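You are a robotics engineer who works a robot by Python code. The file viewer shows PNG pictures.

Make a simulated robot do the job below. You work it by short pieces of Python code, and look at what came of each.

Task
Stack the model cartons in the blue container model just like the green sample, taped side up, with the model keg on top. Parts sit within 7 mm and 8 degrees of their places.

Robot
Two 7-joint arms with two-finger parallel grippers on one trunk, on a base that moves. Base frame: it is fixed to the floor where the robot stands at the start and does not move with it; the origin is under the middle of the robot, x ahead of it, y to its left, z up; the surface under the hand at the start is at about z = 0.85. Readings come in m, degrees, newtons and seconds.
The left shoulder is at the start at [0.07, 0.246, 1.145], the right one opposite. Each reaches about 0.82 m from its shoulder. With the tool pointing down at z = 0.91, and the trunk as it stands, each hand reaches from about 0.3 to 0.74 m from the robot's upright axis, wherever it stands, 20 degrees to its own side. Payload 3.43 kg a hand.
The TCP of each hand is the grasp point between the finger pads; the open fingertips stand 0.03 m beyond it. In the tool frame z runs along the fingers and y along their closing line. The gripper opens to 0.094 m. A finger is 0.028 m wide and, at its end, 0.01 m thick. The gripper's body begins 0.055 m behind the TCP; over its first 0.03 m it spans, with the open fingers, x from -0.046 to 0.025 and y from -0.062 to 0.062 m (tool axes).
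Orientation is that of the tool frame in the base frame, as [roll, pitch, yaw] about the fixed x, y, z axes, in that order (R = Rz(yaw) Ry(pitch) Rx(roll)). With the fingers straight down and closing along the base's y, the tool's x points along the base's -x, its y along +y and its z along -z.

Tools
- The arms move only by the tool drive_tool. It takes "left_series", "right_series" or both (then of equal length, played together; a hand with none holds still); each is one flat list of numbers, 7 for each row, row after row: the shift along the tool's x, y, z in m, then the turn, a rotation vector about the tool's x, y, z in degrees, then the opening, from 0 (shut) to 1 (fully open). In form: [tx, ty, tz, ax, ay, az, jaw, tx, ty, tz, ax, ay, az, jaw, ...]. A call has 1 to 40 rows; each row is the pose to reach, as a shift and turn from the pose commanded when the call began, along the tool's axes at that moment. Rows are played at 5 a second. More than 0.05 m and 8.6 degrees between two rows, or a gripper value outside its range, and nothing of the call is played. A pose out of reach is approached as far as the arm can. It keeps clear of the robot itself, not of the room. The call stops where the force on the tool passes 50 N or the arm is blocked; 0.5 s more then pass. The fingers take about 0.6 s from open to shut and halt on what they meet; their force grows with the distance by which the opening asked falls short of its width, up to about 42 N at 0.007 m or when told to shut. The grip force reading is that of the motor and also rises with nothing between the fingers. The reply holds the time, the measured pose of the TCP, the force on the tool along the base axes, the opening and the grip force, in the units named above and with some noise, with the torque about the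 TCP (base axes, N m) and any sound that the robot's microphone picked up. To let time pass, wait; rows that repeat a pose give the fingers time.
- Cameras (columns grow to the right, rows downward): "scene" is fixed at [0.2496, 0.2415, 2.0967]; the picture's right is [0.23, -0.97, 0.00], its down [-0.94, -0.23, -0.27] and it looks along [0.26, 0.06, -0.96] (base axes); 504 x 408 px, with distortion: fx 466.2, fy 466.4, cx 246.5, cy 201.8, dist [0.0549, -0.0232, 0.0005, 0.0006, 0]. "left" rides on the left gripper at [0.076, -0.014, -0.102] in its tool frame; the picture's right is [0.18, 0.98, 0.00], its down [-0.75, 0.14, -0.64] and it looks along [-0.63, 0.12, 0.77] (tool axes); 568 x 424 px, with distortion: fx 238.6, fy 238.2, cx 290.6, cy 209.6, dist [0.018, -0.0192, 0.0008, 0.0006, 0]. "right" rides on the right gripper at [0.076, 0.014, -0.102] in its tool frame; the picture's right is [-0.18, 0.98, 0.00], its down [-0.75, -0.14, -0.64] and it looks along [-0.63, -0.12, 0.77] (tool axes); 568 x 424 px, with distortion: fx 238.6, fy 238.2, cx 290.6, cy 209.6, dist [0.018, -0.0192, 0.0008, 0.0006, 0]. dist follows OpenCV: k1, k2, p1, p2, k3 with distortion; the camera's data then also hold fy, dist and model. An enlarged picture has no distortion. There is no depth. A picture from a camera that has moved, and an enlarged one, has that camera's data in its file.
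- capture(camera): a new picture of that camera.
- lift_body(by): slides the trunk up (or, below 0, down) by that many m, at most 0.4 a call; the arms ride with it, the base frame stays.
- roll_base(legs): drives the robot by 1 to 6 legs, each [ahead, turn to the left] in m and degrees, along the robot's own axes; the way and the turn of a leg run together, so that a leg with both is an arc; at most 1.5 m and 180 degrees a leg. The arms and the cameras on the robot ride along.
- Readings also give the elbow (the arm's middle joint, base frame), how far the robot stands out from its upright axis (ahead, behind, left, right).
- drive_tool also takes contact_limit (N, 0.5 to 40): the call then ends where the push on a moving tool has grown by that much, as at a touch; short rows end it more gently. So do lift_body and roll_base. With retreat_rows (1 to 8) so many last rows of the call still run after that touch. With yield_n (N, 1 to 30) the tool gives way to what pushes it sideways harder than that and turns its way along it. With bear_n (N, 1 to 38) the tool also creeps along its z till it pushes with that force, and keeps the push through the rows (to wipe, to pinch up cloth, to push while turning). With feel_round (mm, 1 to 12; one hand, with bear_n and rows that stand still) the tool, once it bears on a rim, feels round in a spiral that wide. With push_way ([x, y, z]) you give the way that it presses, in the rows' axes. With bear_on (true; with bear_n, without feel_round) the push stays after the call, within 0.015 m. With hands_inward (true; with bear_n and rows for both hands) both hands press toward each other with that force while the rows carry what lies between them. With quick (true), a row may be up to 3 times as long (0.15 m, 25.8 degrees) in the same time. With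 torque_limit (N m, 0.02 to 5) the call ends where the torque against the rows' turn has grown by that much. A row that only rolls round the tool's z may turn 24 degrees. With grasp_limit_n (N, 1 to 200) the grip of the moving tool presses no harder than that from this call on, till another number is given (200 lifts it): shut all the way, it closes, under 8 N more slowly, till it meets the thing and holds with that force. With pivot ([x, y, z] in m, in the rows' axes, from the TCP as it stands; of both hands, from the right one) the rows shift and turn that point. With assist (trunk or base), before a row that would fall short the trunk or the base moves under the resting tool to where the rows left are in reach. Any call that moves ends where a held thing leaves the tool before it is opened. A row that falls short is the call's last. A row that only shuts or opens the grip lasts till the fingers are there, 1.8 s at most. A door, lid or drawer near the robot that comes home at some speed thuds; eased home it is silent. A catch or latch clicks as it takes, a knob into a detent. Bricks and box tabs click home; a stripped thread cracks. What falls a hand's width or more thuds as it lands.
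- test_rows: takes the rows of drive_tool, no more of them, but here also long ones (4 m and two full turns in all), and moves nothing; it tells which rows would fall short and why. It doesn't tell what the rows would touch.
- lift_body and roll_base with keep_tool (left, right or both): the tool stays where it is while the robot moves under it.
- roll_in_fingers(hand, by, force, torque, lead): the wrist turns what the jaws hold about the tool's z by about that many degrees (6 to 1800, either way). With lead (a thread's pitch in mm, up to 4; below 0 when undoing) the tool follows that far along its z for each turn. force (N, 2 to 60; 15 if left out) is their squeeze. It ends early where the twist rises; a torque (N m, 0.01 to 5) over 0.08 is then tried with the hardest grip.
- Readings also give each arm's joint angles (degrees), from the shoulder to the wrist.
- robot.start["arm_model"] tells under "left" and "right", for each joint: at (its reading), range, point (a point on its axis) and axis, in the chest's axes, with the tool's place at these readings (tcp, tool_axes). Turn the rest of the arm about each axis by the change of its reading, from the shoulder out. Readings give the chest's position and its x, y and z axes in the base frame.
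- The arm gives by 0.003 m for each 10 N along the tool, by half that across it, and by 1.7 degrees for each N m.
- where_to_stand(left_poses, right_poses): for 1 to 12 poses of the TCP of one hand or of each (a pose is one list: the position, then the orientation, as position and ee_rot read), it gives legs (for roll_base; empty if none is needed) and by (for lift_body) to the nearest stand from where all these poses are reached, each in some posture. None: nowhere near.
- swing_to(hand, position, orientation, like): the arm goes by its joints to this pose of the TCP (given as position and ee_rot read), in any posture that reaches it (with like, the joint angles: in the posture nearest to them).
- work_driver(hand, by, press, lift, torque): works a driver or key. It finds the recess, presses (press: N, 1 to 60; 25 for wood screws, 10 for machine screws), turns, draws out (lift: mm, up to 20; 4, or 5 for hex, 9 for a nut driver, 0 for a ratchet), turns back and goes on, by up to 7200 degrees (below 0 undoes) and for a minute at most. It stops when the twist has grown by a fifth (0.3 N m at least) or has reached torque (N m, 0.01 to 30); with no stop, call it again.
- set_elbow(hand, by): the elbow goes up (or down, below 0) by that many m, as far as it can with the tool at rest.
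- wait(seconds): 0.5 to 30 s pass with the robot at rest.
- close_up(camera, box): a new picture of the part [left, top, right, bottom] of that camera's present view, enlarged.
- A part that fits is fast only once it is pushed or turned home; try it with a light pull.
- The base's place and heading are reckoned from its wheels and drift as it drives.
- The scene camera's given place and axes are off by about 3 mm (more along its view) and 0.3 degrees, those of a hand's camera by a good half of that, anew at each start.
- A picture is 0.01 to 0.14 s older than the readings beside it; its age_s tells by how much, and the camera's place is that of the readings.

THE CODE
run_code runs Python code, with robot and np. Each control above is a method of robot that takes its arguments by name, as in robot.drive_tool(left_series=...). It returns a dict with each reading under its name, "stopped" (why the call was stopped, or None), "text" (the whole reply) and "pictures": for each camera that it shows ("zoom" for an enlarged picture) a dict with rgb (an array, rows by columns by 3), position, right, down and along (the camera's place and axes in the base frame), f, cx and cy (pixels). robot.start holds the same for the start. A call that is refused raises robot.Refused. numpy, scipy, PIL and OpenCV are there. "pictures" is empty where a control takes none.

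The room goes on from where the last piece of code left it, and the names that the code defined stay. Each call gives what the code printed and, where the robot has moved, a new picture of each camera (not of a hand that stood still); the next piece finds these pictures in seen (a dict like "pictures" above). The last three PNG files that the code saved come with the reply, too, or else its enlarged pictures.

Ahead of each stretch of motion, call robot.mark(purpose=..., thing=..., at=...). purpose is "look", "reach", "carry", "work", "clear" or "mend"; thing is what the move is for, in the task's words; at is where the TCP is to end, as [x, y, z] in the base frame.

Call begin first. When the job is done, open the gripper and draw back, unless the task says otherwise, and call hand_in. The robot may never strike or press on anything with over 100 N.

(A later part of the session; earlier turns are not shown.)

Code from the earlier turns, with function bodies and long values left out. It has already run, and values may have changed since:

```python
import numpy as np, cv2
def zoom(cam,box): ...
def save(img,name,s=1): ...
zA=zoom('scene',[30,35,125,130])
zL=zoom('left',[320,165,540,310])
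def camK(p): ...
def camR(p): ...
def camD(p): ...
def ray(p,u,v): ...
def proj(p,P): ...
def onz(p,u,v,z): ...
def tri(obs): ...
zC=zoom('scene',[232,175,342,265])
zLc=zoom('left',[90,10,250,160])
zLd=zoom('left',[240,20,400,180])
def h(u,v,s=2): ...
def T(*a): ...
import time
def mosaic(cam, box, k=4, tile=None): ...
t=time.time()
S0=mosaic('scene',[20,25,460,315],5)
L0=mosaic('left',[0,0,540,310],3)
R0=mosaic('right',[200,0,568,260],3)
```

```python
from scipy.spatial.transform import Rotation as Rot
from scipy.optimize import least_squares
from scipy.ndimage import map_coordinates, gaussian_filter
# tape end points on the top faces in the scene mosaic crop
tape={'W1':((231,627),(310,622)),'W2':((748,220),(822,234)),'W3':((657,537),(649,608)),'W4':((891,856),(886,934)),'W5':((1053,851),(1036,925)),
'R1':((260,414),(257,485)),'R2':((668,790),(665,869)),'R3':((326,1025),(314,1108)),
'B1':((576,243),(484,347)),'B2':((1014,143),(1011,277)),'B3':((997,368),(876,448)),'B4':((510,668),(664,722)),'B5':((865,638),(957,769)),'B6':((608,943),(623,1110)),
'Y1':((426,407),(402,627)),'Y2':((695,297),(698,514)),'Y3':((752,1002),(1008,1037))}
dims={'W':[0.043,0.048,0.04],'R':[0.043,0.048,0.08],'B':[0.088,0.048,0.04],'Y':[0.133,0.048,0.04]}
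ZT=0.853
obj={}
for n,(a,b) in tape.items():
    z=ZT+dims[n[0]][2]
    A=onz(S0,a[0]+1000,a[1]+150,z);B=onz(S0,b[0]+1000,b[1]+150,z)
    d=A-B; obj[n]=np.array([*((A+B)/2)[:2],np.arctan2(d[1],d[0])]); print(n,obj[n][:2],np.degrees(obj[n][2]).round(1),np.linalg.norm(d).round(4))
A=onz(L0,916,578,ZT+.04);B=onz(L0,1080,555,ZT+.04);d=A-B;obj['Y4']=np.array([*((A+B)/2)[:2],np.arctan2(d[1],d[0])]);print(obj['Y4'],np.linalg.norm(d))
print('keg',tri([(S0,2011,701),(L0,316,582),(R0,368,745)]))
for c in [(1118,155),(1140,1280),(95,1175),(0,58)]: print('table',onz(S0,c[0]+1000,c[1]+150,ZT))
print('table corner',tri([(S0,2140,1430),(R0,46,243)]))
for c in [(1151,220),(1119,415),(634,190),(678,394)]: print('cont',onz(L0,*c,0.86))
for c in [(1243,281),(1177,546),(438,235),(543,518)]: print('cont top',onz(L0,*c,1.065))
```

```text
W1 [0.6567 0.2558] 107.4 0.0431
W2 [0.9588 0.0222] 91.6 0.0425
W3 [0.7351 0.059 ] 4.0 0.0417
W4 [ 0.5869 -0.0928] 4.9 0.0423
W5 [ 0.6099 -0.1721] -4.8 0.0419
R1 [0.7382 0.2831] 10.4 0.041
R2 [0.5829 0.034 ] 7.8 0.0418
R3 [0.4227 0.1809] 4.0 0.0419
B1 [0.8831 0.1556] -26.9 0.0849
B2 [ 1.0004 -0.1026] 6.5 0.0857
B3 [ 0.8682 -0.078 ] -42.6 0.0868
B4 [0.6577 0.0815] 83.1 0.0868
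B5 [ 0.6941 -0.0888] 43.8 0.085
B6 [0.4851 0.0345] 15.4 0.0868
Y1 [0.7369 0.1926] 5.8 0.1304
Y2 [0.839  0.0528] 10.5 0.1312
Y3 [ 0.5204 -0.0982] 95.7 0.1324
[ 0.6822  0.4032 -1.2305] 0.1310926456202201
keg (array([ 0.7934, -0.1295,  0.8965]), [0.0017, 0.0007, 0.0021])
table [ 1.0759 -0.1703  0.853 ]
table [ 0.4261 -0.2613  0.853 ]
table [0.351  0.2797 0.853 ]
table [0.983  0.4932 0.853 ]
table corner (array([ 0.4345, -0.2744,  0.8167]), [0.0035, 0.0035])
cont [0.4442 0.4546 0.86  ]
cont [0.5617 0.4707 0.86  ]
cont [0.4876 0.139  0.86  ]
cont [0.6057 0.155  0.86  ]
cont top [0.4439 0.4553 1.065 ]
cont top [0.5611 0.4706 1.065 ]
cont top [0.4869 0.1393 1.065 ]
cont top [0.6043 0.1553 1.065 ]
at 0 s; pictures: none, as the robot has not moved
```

```python
def Rz(a): return np.array([[np.cos(a),-np.sin(a),0],[np.sin(a),np.cos(a),0],[0,0,1.]])
# a box: (centre, R, half sizes)
def mkbox(x,y,yaw,z0,d): return (np.array([x,y,z0+d[2]/2]),Rz(yaw),np.array(d,float)/2)
EDG=[]
for ax in range(3):
    o=[i for i in range(3) if i!=ax]
    for s1 in(-1,1):
        for s2 in(-1,1):
            a=np.zeros(3);a[o[0]]=s1;a[o[1]]=s2;b=a.copy();a[ax]=-1;b[ax]=1
            EDG.append((a,b,(o[0],s1),(o[1],s2)))
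def occluded(cam,P,boxes,eps=0.0012):
    occ=np.zeros(len(P),bool)
    for c,R,hs in boxes:
        o=R.T@(cam-c);D=(P-cam)@R;L=np.linalg.norm(D,axis=1);hs2=hs+eps
        with np.errstate(divide='ignore',invalid='ignore'):
            t1=(-hs2-o)/D;t2=(hs2-o)/D
        tn=np.minimum(t1,t2).max(1);tf=np.maximum(t1,t2).min(1)
        occ|=(tn<tf)&(tn<1-0.004/L)&(tf>0)
    return occ
def box_samples(box,cam,step=0.004,bottom=True,tapeline=False):
    c,R,hs=box;o=R.T@(cam-c);out=[]
    for a,b,f1,f2 in EDG:
        v1=o[f1[0]]*f1[1]-hs[f1[0]];v2=o[f2[0]]*f2[1]-hs[f2[0]]
        if max(v1,v2)<=0: continue
        dist=np.linalg.norm(o)
        sil=min(v1,v2)<=0
        if not sil and min(v1,v2)/dist<0.06: continue
        if sil and max(v1,v2)/dist<0.06: continue
        if not bottom and a[2]==-1 and b[2]==-1: continue
        L=np.linalg.norm((b-a)*hs);n=max(3,int(L/step))
        if L<0.012: continue
        m=0.004/L
        for t in np.linspace(m,1-m,n): out.append((a+(b-a)*t,(b-a)/2,1.0 if sil else 0.0))
    if not out: return np.zeros((0,3)),np.zeros((0,3)),np.zeros(0)
    return np.array([q[0] for q in out]),np.array([q[1] for q in out]),np.array([q[2] for q in out])
def prep(p,sig=1.0):
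    if 'lab' not in p:
        g=p['rgb'].astype(np.float32)
        p['lab']=np.stack([gaussian_filter(np.sqrt(g[...,i]+4)*16,sig) for i in range(3)],-1)
    return p['lab']
def search(p,uv,nrm,r,thr=2.0):
    lab=prep(p);s=np.arange(-r,r+.01,0.5)
    tg=np.c_[-nrm[:,1],nrm[:,0]]
    val=0
    for k in(-1.5,0,1.5):
        pts=uv[:,None]+nrm[:,None]*s[None,:,None]+tg[:,None]*k
        val=val+np.stack([map_coordinates(lab[...,i],[pts[...,1],pts[...,0]],order=1,mode='nearest') for i in range(3)],-1)/3
    g=np.linalg.norm(val[:,2:]-val[:,:-2],axis=2);ss=s[1:-1]
    gw=g*np.exp(-0.5*(ss/(r*0.8))**2)
    i=gw.argmax(1);ar=np.arange(len(i))
    ok=(i>0)&(i<len(ss)-1);i=np.clip(i,1,len(ss)-2)
    a,b,c=g[ar,i-1],g[ar,i],g[ar,i+1]
    off=np.clip(0.5*(a-c)/np.minimum(a-2*b+c,-1e-6),-1,1)*0.5
    ok&=b>thr
    H,W=lab.shape[:2]
    ok&=(uv[:,0]>r+2)&(uv[:,0]<W-r-2)&(uv[:,1]>r+2)&(uv[:,1]<H-r-2)
    if 'mask' in p:
        ok&=p['mask'][np.clip(uv[:,1].astype(int),0,H-1),np.clip(uv[:,0].astype(int),0,W-1)]
    return ss[i]+off,ok
def corr(p,c):
    # c: shift (m) and turn (rad) in the camera's own axes
    R=camR(p);q=dict(p);q['position']=p['position']+R.T@c[:3]
    U,_,Vt=np.linalg.svd(R);R=U@Vt
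    R2=Rot.from_rotvec(c[3:6]).as_matrix().T@R
    q['right'],q['down'],q['along']=R2;return q
def setmask(p,polys):
    m=p['valid'].astype(np.uint8) if 'valid' in p else np.ones(p['rgb'].shape[:2],np.uint8)
    for poly in polys: cv2.fillPoly(m,[np.array(poly,np.int32)],0)
    p['mask']=cv2.erode(m,np.ones((13,13),np.uint8))>0
setmask(S0,[[(760,520),(900,440),(1085,500),(1105,740),(1145,750),(1120,900),(1100,1452),(800,1452)],[(2040,1100),(2176,1100),(2176,1250),(2040,1250)]])
setmask(L0,[[(700,478),(757,485),(757,640),(690,790),(1225,850),(1175,680),(1222,570),(1260,575),(1450,850),(1520,920),(1530,1016),(330,1016),(330,890),(420,730),(470,720),(615,545),(660,540)]])
setmask(R0,[[(498,465),(555,458),(600,520),(640,525),(790,695),(865,765),(830,847),(0,847),(0,550),(40,550),(85,650),(40,820),(570,750),(498,590)]])
def cont_boxes(x,y,yaw,zf,Lin,Wd,Hw,zt):
    # yaw: direction of the depth axis (about +x); long axis is +90 deg from it
    R=Rz(yaw);c=np.array([x,y,0])
    B={}
    for nm,s in(('wl',1),('wr',-1)):
        B[nm]=(c+R@[0,s*(Lin/2+0.002),zf+Hw/2],R,np.array([Wd/2,0.002,Hw/2]))
    B['fl']=(c+[0,0,zf-0.003],R,np.array([Wd/2,Lin/2,0.003]))
    return B
def draw(p,boxes,col=(0,255,0),img=None,occ=None):
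    img=p['rgb'].copy() if img is None else img
    bl=list(boxes.values()) if isinstance(boxes,dict) else boxes
    for i,b in enumerate(bl):
        q,_,_=box_samples(b,p['position'],0.002)
        if len(q)==0: continue
        P=b[0]+(q*b[2])@b[1].T
        P=P[(P-p['position'])@p['along']>0.02]
        if len(P)==0: continue
        P=P[~occluded(p['position'],P,[bb for j,bb in enumerate(bl) if j!=i])]
        for u,v in proj(p,P):
            if abs(u)<5000 and abs(v)<5000: cv2.circle(img,(int(round(u*8)),int(round(v*8))),7,col,-1,cv2.LINE_AA,3)
    return img
class BA:
    def __init__(s,par,prior,model,views):
        s.par={k:np.atleast_1d(np.array(v,float)) for k,v in par.items()};s.prior=prior;s.model=model;s.views=views
    def cam(s,v,par):
        c=np.zeros(6)
        for k in v['c']: c=c+par[k]
        return corr(v['p'],c)
    def collect(s,rmm):
        s.obs=[]
        for v in s.views:
            B=s.model(s.par,v);p=s.cam(v,s.par);prep(v['p']);p['lab']=v['p']['lab'];ob=[]
            for n,b in B.items():
                if n.startswith('_') or ('only' in v and n not in v['only']): continue
                q,t,sil=box_samples(b,p['position'],0.005,bottom=True)
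                if len(q)==0: continue
                keep=np.ones(len(q),bool)
                if n.endswith('wl'): keep=(q[:,1]==-1)
                if n.endswith('wr'): keep=(q[:,1]==1)
                if n.endswith('fl'): keep=(q[:,2]==1)&(q[:,0]==1)
                P=b[0]+(q*b[2])@b[1].T
                dep=(P-p['position'])@p['along']
                keep&=dep>0.03
                keep&=~occluded(p['position'],P,[bb for m,bb in B.items() if m!=n and not m.endswith('fl')])
                if keep.sum()<3: continue
                q,t,sil,P,dep=q[keep],t[keep],sil[keep],P[keep],dep[keep]
                uv=proj(p,P);tg=proj(p,P+t@b[1].T*1e-3)-uv;tg/=np.linalg.norm(tg,axis=1)[:,None]
                nr=np.c_[-tg[:,1],tg[:,0]];pxm=p['f']/dep.mean()
                off,ok=search(p,uv,nr,max(2.5,rmm*1e-3*pxm))
                if ok.sum()<3: continue
                ob.append((n,q[ok],uv[ok]+nr[ok]*off[ok,None],nr[ok],pxm,sil[ok]))
            s.obs.append(ob)
    def resid(s,par,split=False):
        r=[];rr=par['round'][0] if 'round' in par else 0.0003
        for v,ob in zip(s.views,s.obs):
            B=s.model(par,v);p=s.cam(v,par);rv=[]
            if not ob: r.append(np.zeros(0));continue
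            P=np.vstack([B[n][0]+(q*B[n][2]-rr*(np.abs(q)==1)*q)@B[n][1].T for n,q,uv,nr,pxm,sil in ob])
            uv=np.vstack([o[2] for o in ob]);nr=np.vstack([o[3] for o in ob]);pxm=np.concatenate([np.full(len(o[1]),o[4]) for o in ob])
            r.append(((proj(p,P)-uv)*nr).sum(1)/pxm/0.0005)
        if split: return r
        r=np.concatenate(r);r=np.sign(r)*np.sqrt(np.log1p(r*r))*0.6
        pr=[(par[k]-m)/sg for k,(m,sg) in s.prior.items() if k in s.free]
        return np.concatenate([r]+pr)
    def solve(s,free,rs=(6,4,2.5,1.5),nfev=6):
        s.free=free
        for rmm in rs:
            s.collect(rmm)
            x0=np.concatenate([s.par[k] for k in free])
            def un(x):
                par=dict(s.par);i=0
                for k in free: n=len(s.par[k]);par[k]=x[i:i+n];i+=n
                return par
            f=lambda x:s.resid(un(x))
            def jac(x):
                f0=f(x);J=np.empty((len(f0),len(x)))
                for i in range(len(x)):
                    y=x.copy();y[i]+=1e-6;J[:,i]=(f(y)-f0)/1e-6
                return J
            res=least_squares(f,x0,jac=jac,max_nfev=nfev,x_scale='jac');s.par=un(res.x)
        s.cov=np.linalg.pinv(res.jac.T@res.jac);sd=np.sqrt(np.diag(s.cov));s.sd={};i=0
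        for k in free: n=len(s.par[k]);s.sd[k]=sd[i:i+n];i+=n
        return [(len(r),round(float(np.median(np.abs(r)))*0.5,2)) if len(r) else None for r in s.resid(s.par,True)]
def dimof(par,n):
    L=par['len']; return [L['WRBY'.index(n[0])] if n[0]!='R' else L[0],par['dep'][0],par['hgt'][1 if n[0]=='R' else 0]]
def model0(par,v):
    B={n:mkbox(*par[n],par['zt'][0],dimof(par,n)) for n in obj}
    B.update(cont_boxes(*par['cont'],*par['cdim'],par['zt'][0]));return B
par=dict(obj);par.update(len=[0.043,0.043,0.087,0.132],dep=[0.048],hgt=[0.04,0.08],zt=[0.853],cont=[0.5247,0.305,np.radians(7.8),0.86],cdim=[0.318,0.119,0.205],cS=np.zeros(6),cL=np.zeros(6),cR=np.zeros(6),vL0=np.zeros(6),vR0=np.zeros(6),round=[0.0003])
rd=np.radians
prior=dict(cS=(0,np.array([.003,.003,.005,rd(.3),rd(.3),rd(.3)])),cL=(0,np.array([.0017,.0017,.0025,rd(.17),rd(.17),rd(.17)])),cR=(0,np.array([.0017,.0017,.0025,rd(.17),rd(.17),rd(.17)])),
 vL0=(0,np.array([.0005]*3+[rd(.06)]*3)),vR0=(0,np.array([.0005]*3+[rd(.06)]*3)),len=(np.array([0.043,0.043,0.087,0.132]),0.005),round=(0.0003,0.0002))
views=[dict(p=S0,c=['cS']),dict(p=L0,c=['cL','vL0']),dict(p=R0,c=['cR','vR0'])]
ba=BA(par,prior,model0,views)
t=time.time()
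print(ba.solve(['cS','cL','cR','zt'],rs=(8,6)))
print(ba.solve(list(par.keys()),rs=(5,3,2,1.5)),time.time()-t)
for k in ba.par: print(k,ba.par[k],ba.sd[k])
for v,nm in zip(views,'abc'):
    im=draw(ba.cam(v,ba.par),model0(ba.par,v))
    save(im[150:1450,1000:] if nm=='a' else im,nm+'.png')
```

```text
[(1598, 0.72), (1304, 0.74), (855, 0.72)]
[(1574, 0.12), (1347, 0.14), (836, 0.13)] 16.103095054626465
W1 [0.6631 0.2574 1.8948] [0.0019 0.0014 0.0054]
W2 [0.9675 0.022  1.5524] [0.003  0.0017 0.0074]
W3 [0.7426 0.0589 0.0572] [0.0022 0.0014 0.0066]
W4 [ 0.5935 -0.0924  0.0851] [0.0018 0.0016 0.0048]
W5 [ 0.6164 -0.1727 -0.1302] [0.0019 0.0018 0.0054]
R1 [0.7461 0.2839 0.1754] [0.0022 0.0015 0.0046]
R2 [0.5894 0.0338 0.1582] [0.0017 0.0013 0.0045]
R3 [0.4281 0.1819 0.0395] [0.0014 0.0012 0.0057]
B1 [ 0.8914  0.1558 -0.4661] [0.0027 0.0015 0.0043]
B2 [ 1.0091 -0.1032  0.1077] [0.0032 0.0019 0.004 ]
B3 [ 0.8766 -0.0791 -0.7378] [0.0027 0.0017 0.0032]
B4 [0.6639 0.0814 1.4468] [0.0019 0.0013 0.004 ]
B5 [ 0.7008 -0.0892  0.7802] [0.0021 0.0016 0.0033]
B6 [0.4913 0.0347 0.2783] [0.0015 0.0013 0.0032]
Y1 [0.7442 0.1933 0.0958] [0.0022 0.0014 0.0027]
Y2 [0.8469 0.0529 0.1827] [0.0025 0.0015 0.0029]
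Y3 [ 0.5263 -0.0986  1.6607] [0.0016 0.0015 0.0022]
Y4 [ 0.6858  0.4047 -1.2241] [0.002  0.0018 0.0033]
len [0.0428 0.043  0.0879 0.1331] [0.0004 0.005  0.0005 0.0007]
dep [0.05] [0.0004]
hgt [0.039  0.0792] [0.0004 0.0005]
zt [0.8479] [0.0029]
cont [0.5251 0.3054 0.1385 0.8593] [0.0016 0.0014 0.002  0.0029]
cdim [0.3179 0.12   0.2056] [0.0014 0.0006 0.001 ]
cS [ 0.0014 -0.0012  0.001   0.0029 -0.001   0.0009] [0.0015 0.0016 0.0032 0.001  0.0009 0.0019]
cL [ 0.0006  0.0007  0.0011  0.001   0.0011 -0.0014] [0.0014 0.0012 0.0017 0.0011 0.0015 0.0017]
cR [ 0.0001 -0.0004 -0.0009  0.0009  0.003   0.0029] [0.0015 0.0013 0.0018 0.0012 0.0016 0.0017]
vL0 [ 0.      0.0001  0.      0.0001  0.0001 -0.0002] [0.0005 0.0005 0.0005 0.001  0.001  0.001 ]
vR0 [ 0.     -0.     -0.      0.0001  0.0004  0.0004] [0.0005 0.0005 0.0005 0.001  0.001  0.001 ]
round [0.0002] [0.0002]
at 0 s; pictures: a.png, b.png, c.png
```

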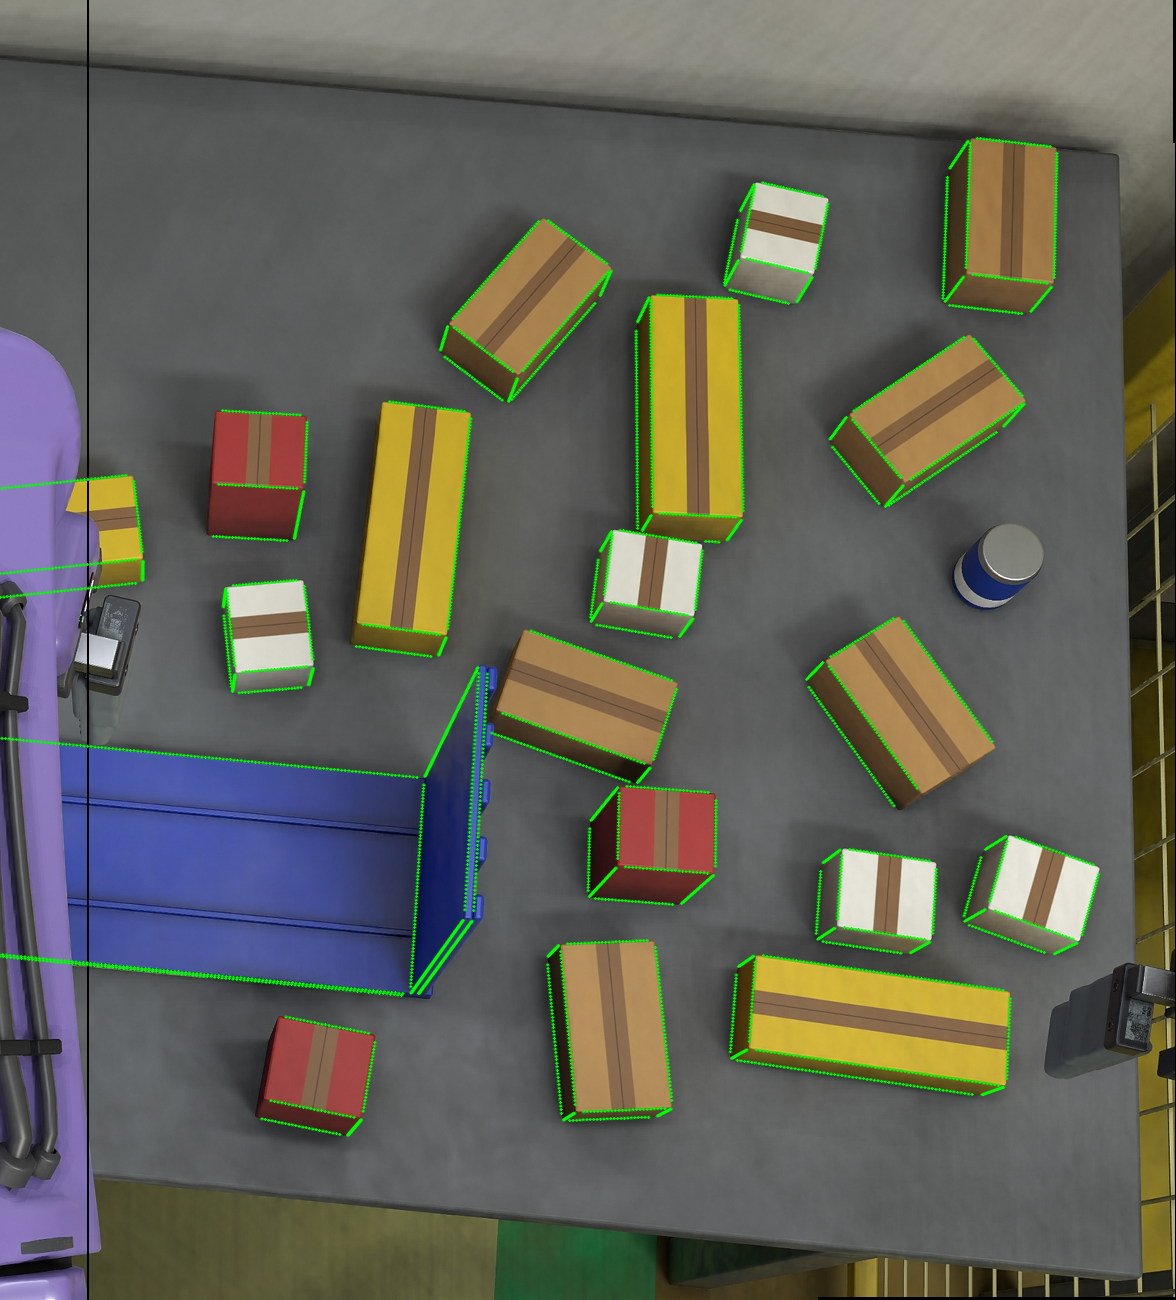

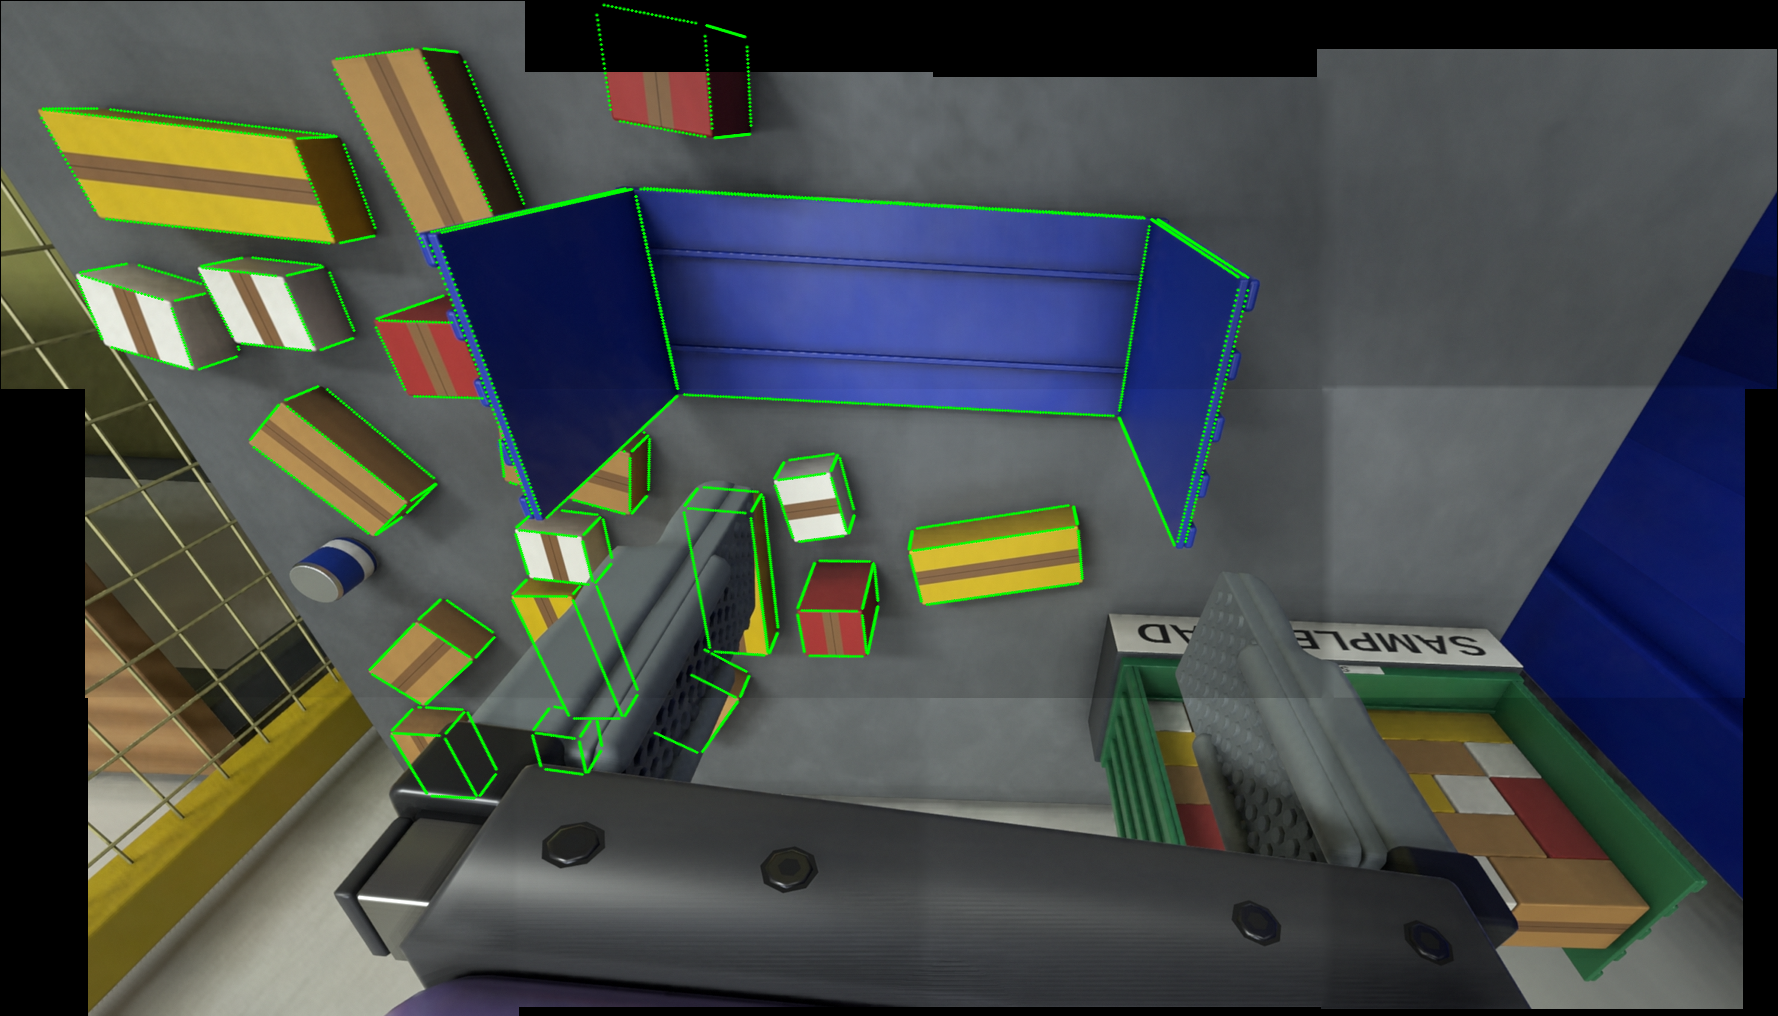

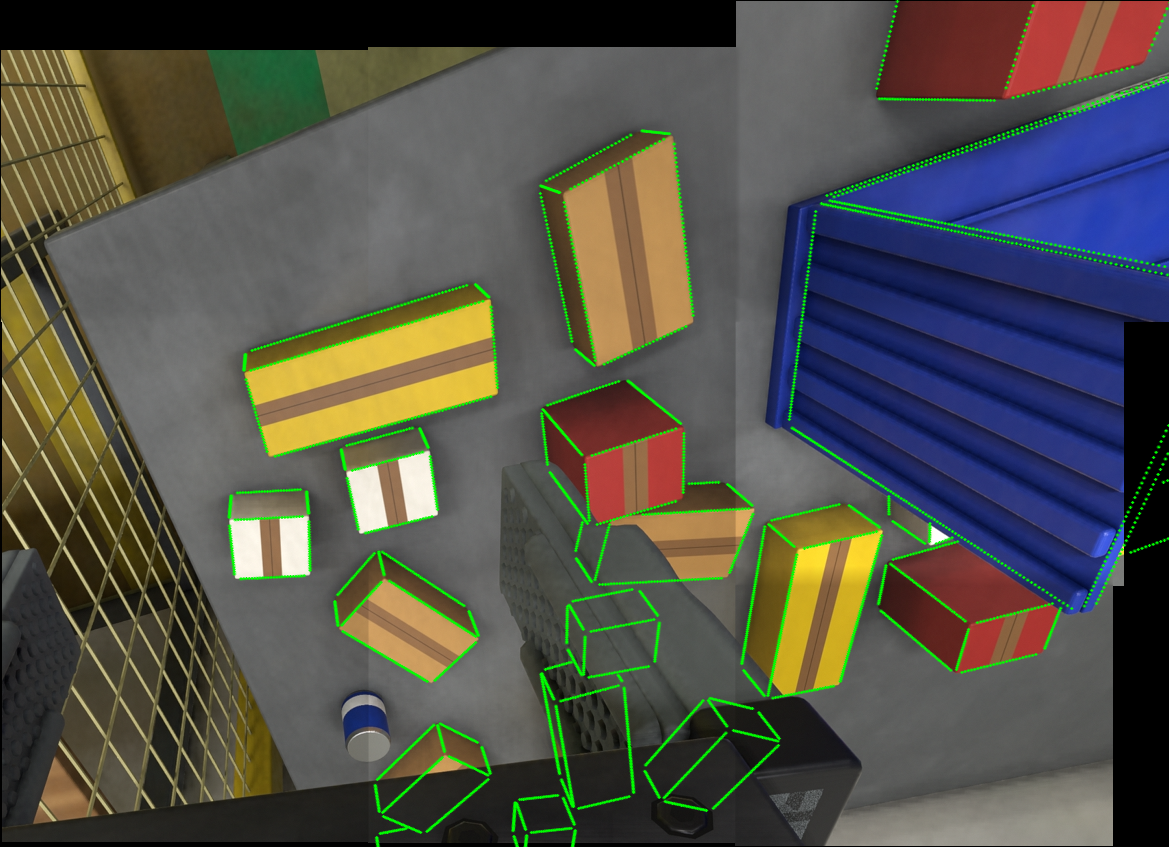

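```python
# slots: name, kind, first column (0 = left as the robot sees it), width, row
slots={'y1':('Y',0,3,0),'r1':('R',3,1,0),'b1':('B',4,2,0),'w1':('W',6,1,0),
'w2':('W',0,1,1),'b2':('B',1,2,1),'y2':('Y',4,3,1),
'r3':('R',0,1,2),'w3':('W',1,1,2),'y3':('Y',2,3,2),'b3':('B',5,2,2),
'b4a':('B',1,2,3),'w4':('W',3,1,3),'b4b':('B',4,2,3),'r4':('R',6,1,3),
'b5':('B',0,2,4),'w5':('W',2,1,4),'y5':('Y',3,3,4)}
def slot_s(n): k,c,w,r=slots[n]; return (3.5-c-w/2)*0.045
def model1(par,v):
    B=model0(par,v)
    x,y,yaw,zf=par['samp'];R=Rz(yaw)
    for k,b in cont_boxes(x,y,yaw,zf,*par['cdim'],0).items(): B['s'+k]=b
    for n,(k,c,w,r) in slots.items():
        d=par['o'+n] if 'o'+n in par else np.zeros(2)
        P=np.array([x,y,0])+R@[d[0],slot_s(n)+d[1],0]
        B[n]=mkbox(P[0],P[1],yaw+np.pi/2,zf+r*par['hgt'][1]/2,dimof(par,k))
    return B
par=dict(ba.par)
cS=corr(S0,par['cS']+0);
zz=0.921
A=onz(corr(zA,par['cS']),*h(202,276),zz+0.2);print(A)
yaw=0.1385
c=A+Rz(yaw)@[0.025,-0.1565,0];par['samp']=[c[0],c[1],yaw,zz]
ba1=BA(par,prior,model1,views)
print(ba1.solve(['samp'],rs=(8,5,3)));print(ba1.par['samp'])
print(ba1.solve(list(par.keys()),rs=(3,2,1.5)))
for k in ['len','dep','hgt','zt','cont','cdim','samp','cS','cL','cR']: print(k,ba1.par[k],ba1.sd[k])
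v=views[0];im=draw(ba1.cam(v,ba1.par),model1(ba1.par,v));save(im[20:620,40:940],'a.png',1.5)
v=views[1];im=draw(ba1.cam(v,ba1.par),model1(ba1.par,v));save(im[560:1000,1060:1760],'b.png',2)
```

```text
[0.7273 0.8486 1.121 ]
[(2605, 0.16), (1800, 0.18), (840, 0.13)]
[0.7733 0.6983 0.1378 0.9228]
[(2593, 0.13), (1776, 0.17), (838, 0.15)]
len [0.0428 0.043  0.0878 0.1329] [0.0002 0.005  0.0002 0.0002]
dep [0.0498] [0.0002]
hgt [0.0393 0.0794] [0.0002 0.0001]
zt [0.8481] [0.0016]
cont [0.5251 0.3051 0.1386 0.8606] [0.0014 0.0012 0.002  0.0016]
cdim [0.317  0.1196 0.205 ] [0.0003 0.0002 0.0003]
samp [0.7739 0.6982 0.1379 0.9219] [0.0018 0.0014 0.002  0.0016]
cS [ 0.0019 -0.0001  0.0011  0.004  -0.0012  0.0013] [0.0013 0.0014 0.0017 0.0007 0.0007 0.0019]
cL [ 0.0004  0.0008  0.0015  0.0012  0.0006 -0.0014] [0.0012 0.0012 0.0017 0.0011 0.0015 0.0017]
cR [ 0.0006 -0.     -0.0011  0.0012  0.0024  0.0029] [0.0012 0.0012 0.0017 0.0012 0.0016 0.0017]
at 0 s; pictures: a.png, b.png
```

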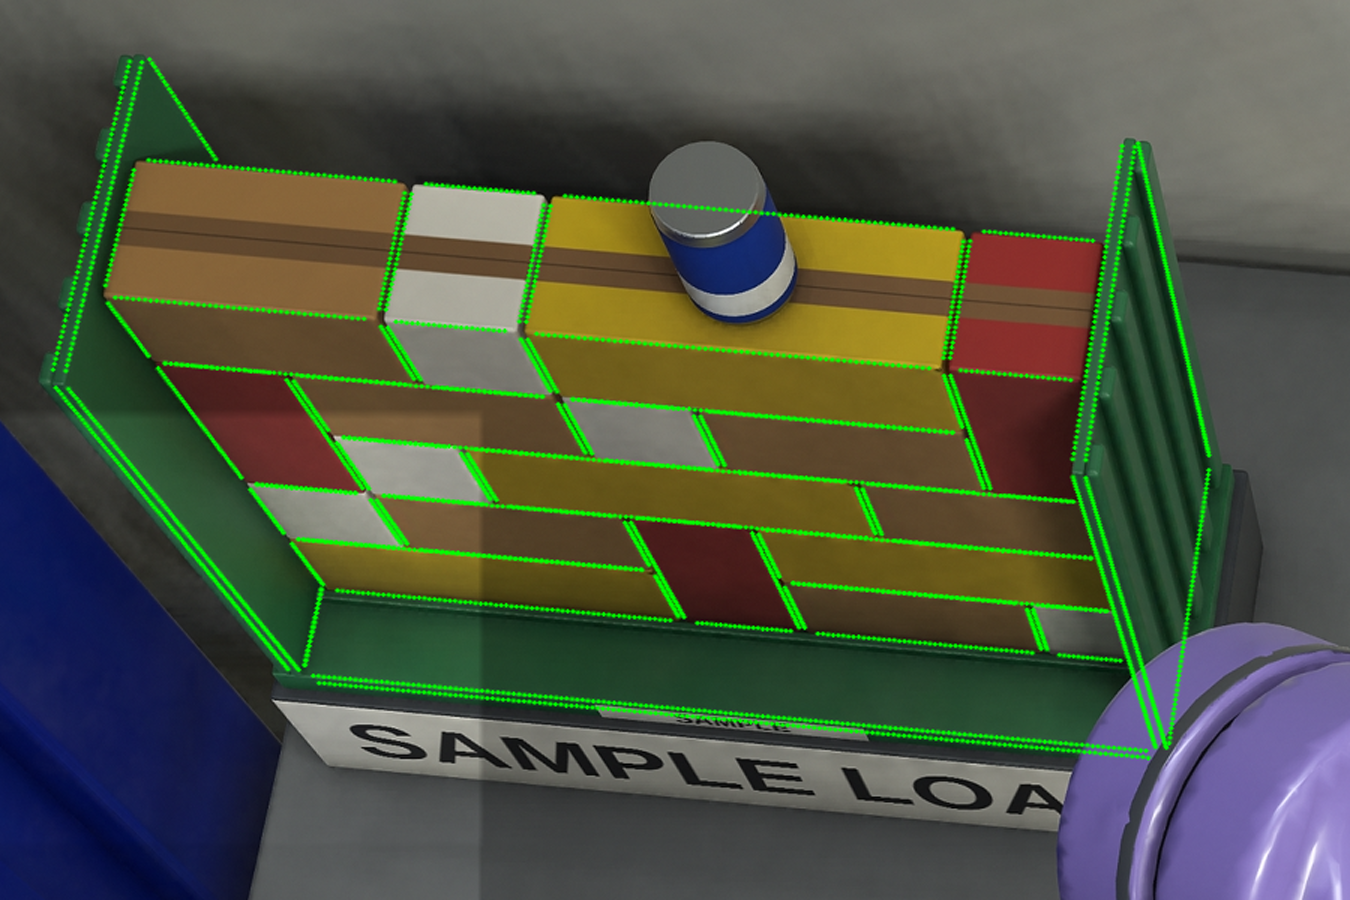

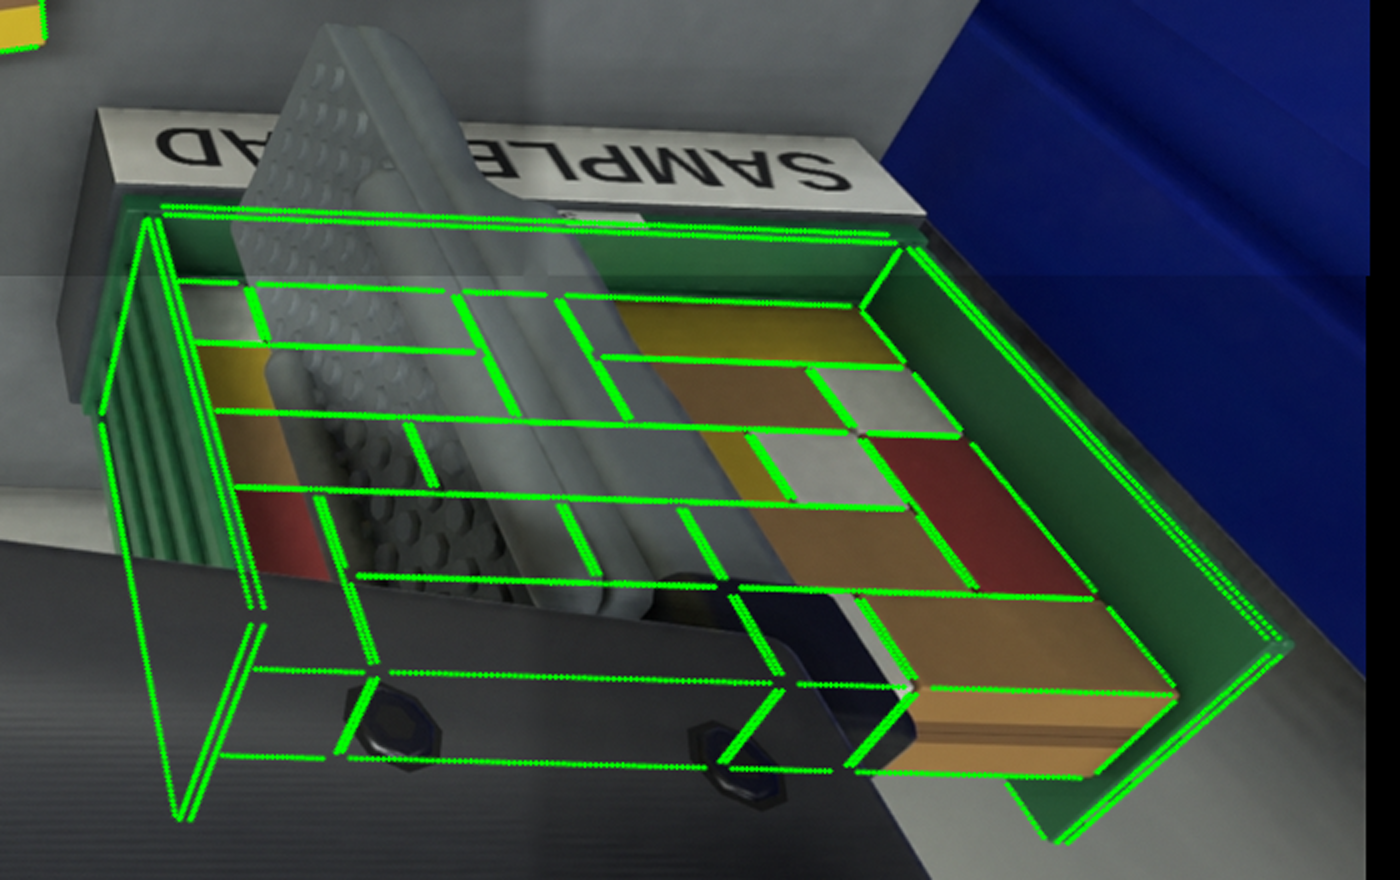

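```python
P0=ba1.par
Sc=ba1.cam(views[0],P0);Lc=ba1.cam(views[1],P0);Rc=ba1.cam(views[2],P0)
def cyl_pts(x,y,z0,r,H,cam):
    a=np.linspace(0,2*np.pi,60,endpoint=False)
    top=np.c_[x+r*np.cos(a),y+r*np.sin(a),np.full(60,z0+H)]
    a0=np.arctan2(cam[1]-y,cam[0]-x);b=a0+np.linspace(-1.3,1.3,24)
    bot=np.c_[x+r*np.cos(b),y+r*np.sin(b),np.full(24,z0+.0005)]
    tg=[np.c_[-np.sin(a),np.cos(a),0*a],np.c_[-np.sin(b),np.cos(b),0*b]];P=[top,bot]
    da=np.arccos(r/np.hypot(cam[0]-x,cam[1]-y))
    for s in(-1,1):
        zz=np.linspace(z0+.005,z0+H-.005,12);P.append(np.c_[np.full(12,x+r*np.cos(a0+s*da)),np.full(12,y+r*np.sin(a0+s*da)),zz]);tg.append(np.tile([0,0,1.],(12,1)))
    return np.vstack(P),np.vstack(tg)
def fitcyl(x0,items,rs=(4,3,2,1.5),fixed=None):
    x=np.array(x0,float)
    for rmm in rs:
        ob=[]
        for p,fn in items:
            P,tg=cyl_pts(*fn(x),p['position']);uv=proj(p,P);t=proj(p,P+tg*1e-3)-uv;t/=np.linalg.norm(t,axis=1)[:,None];nr=np.c_[-t[:,1],t[:,0]]
            pxm=p['f']/((P-p['position'])@p['along']).mean();off,ok=search(p,uv,nr,max(2.5,rmm*1e-3*pxm));ob.append((uv+nr*off[:,None],nr,ok,pxm))
        f=lambda x:np.concatenate([((proj(p,cyl_pts(*fn(x),p['position'])[0])-uv)*nr).sum(1)[ok]/pxm/0.0005 for (p,fn),(uv,nr,ok,pxm) in zip(items,ob)])
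        x=least_squares(f,x,loss='cauchy',x_scale=1e-3).x
    return x,np.median(np.abs(f(x)))*.5
zt=P0['zt'][0];ztop=P0['samp'][3]+0.1987
k0=tri([(Sc,2011,701),(Lc,316,582),(Rc,368,745)])[0];print(k0)
ks=onz(Sc,40+706/1.5,20+190/1.5,ztop+k0[2]-zt);print(ks)
fa=lambda x:(x[0],x[1],zt,x[4],x[5]);fb=lambda x:(x[2],x[3],ztop,x[4],x[5])
kx,e=fitcyl([k0[0],k0[1],ks[0],ks[1],0.017,k0[2]-zt],[(Sc,fa),(Lc,fa),(Rc,fa),(Sc,fb)]);print(kx,e)
print('keg in sample frame',Rz(P0['samp'][2]).T@np.array([kx[2]-P0['samp'][0],kx[3]-P0['samp'][1],0]))
im=S0['rgb'].copy()
for f in(fa,fb):
    for u,v in proj(Sc,cyl_pts(*f(kx),Sc['position'])[0]): im[int(round(v)),int(round(u))]=(0,255,0)
save(np.hstack([im[90:270,430:610],im[630:810,1910:2090]]),'a.png',3)
def toC(P,c=None):
    c=P0['cont'] if c is None else c
    return (np.asarray(P)-[c[0],c[1],c[3]])@Rz(c[2])
zCc=corr(zC,P0['cS']);zLcc=corr(zLc,P0['cL']+P0['vL0']);zLdc=corr(zLd,P0['cL']+P0['vL0'])
print('rail far',toC(T((zCc,683,421),(zLcc,657,458))[0]),'near',toC(T((zCc,671,605),(zLcc,620,283))[0]))
zg=zoom('scene',[425,225,504,315]);save(zg['rgb'],'b.png',2)
zr=zoom('scene',[262,205,304,250]);save(zr['rgb'],'c.png',2)
```

```text
[ 0.7965 -0.1284  0.8952]
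[0.7813 0.6542 1.1676]
[ 0.7959 -0.1285  0.7804  0.6543  0.0166  0.0492] 0.280127173038156
keg in sample frame [ 0.0004 -0.0443  0.    ]
rail far [ 0.0284 -0.1583  0.0034] near [-0.0274 -0.1583  0.0023]
at 0 s; pictures: a.png, b.png, c.png
```

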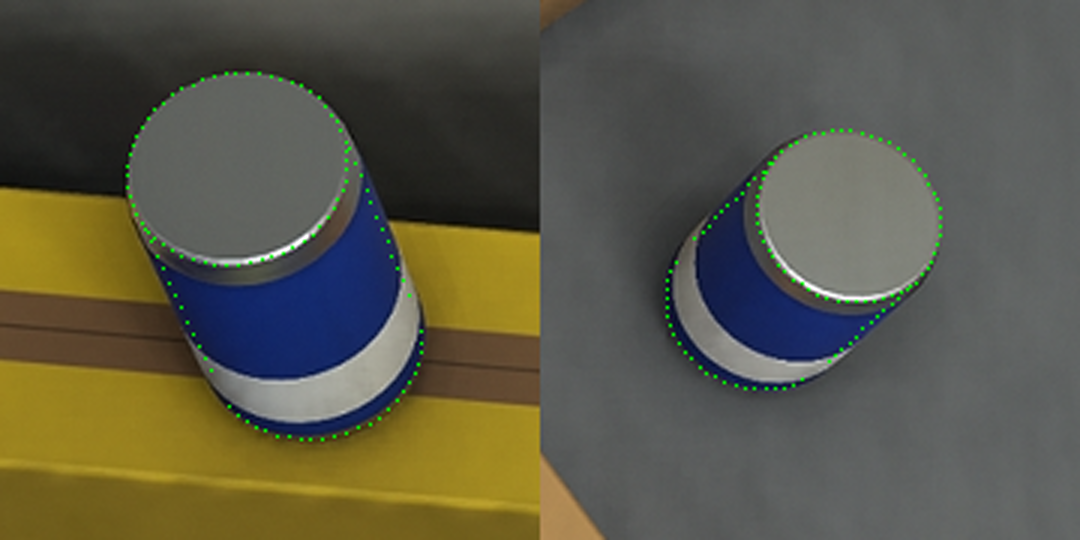

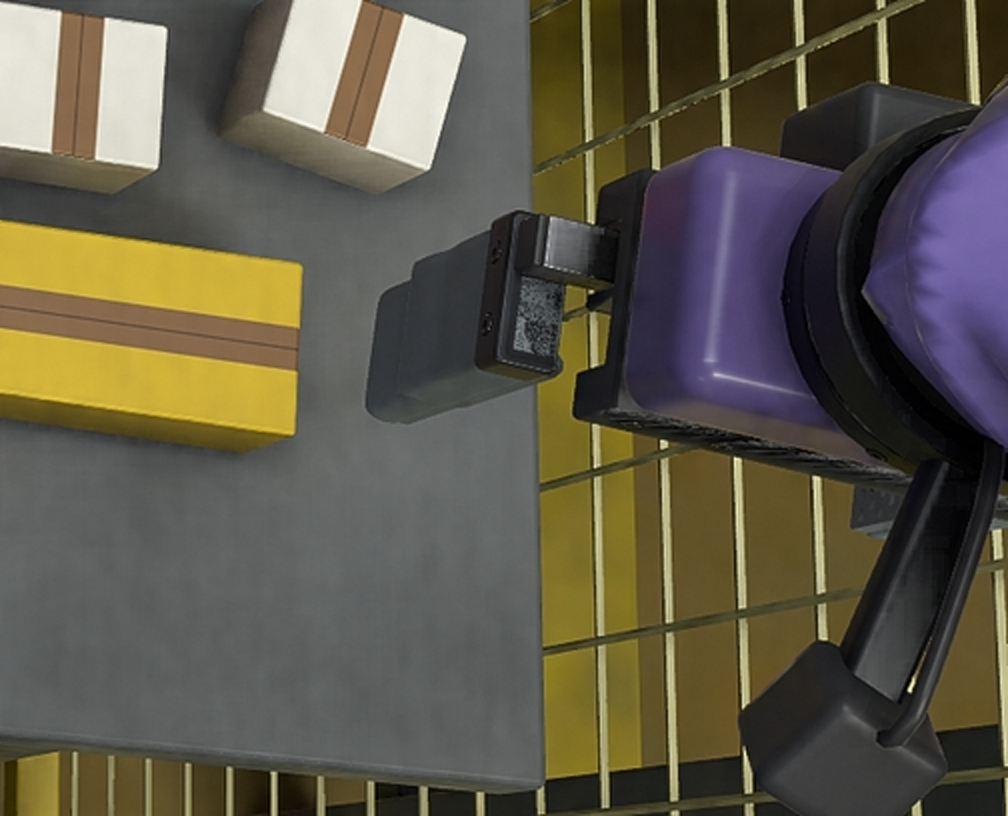

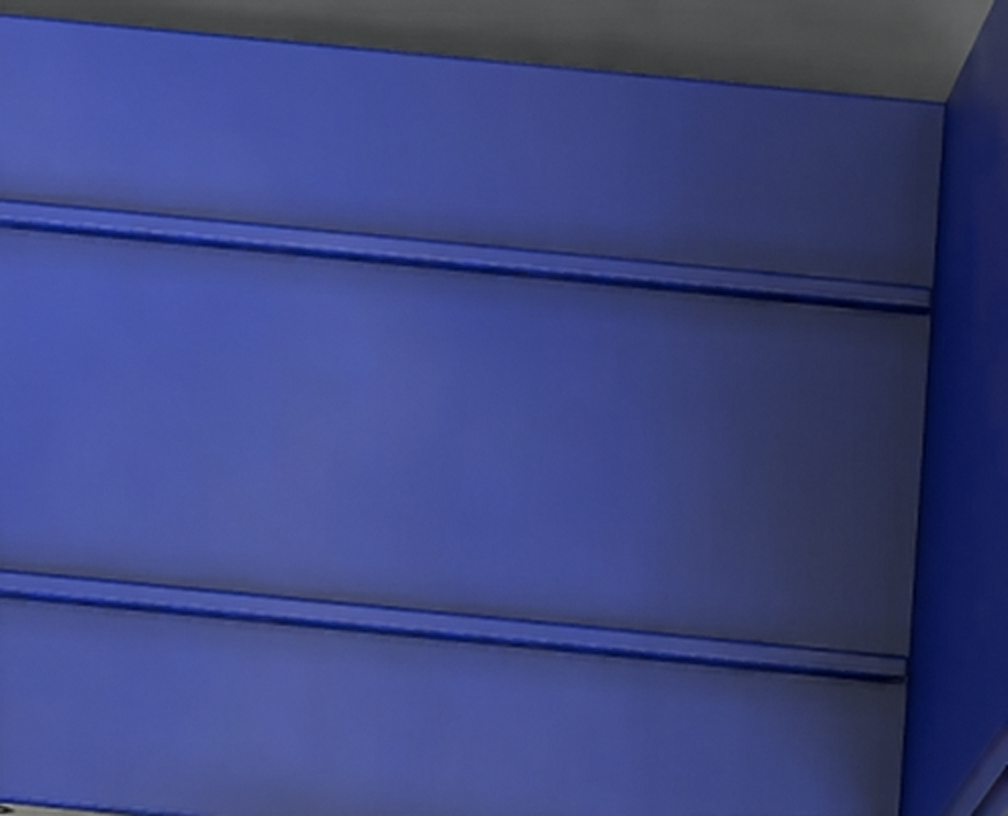

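```python
S1=mosaic('scene',[200,270,504,408],3.5); save(S1['rgb'],'a.png')
S2=mosaic('scene',[400,0,504,280],3.5); save(S2['rgb'],'b.png')
R1=mosaic('right',[0,0,300,424],2); save(R1['rgb'],'c.png')
print(S1['rgb'].shape,S2['rgb'].shape,R1['rgb'].shape)
```

```text
(509, 1049, 3) (967, 402, 3) (951, 722, 3)
at 0 s; pictures: a.png, b.png, c.png
```

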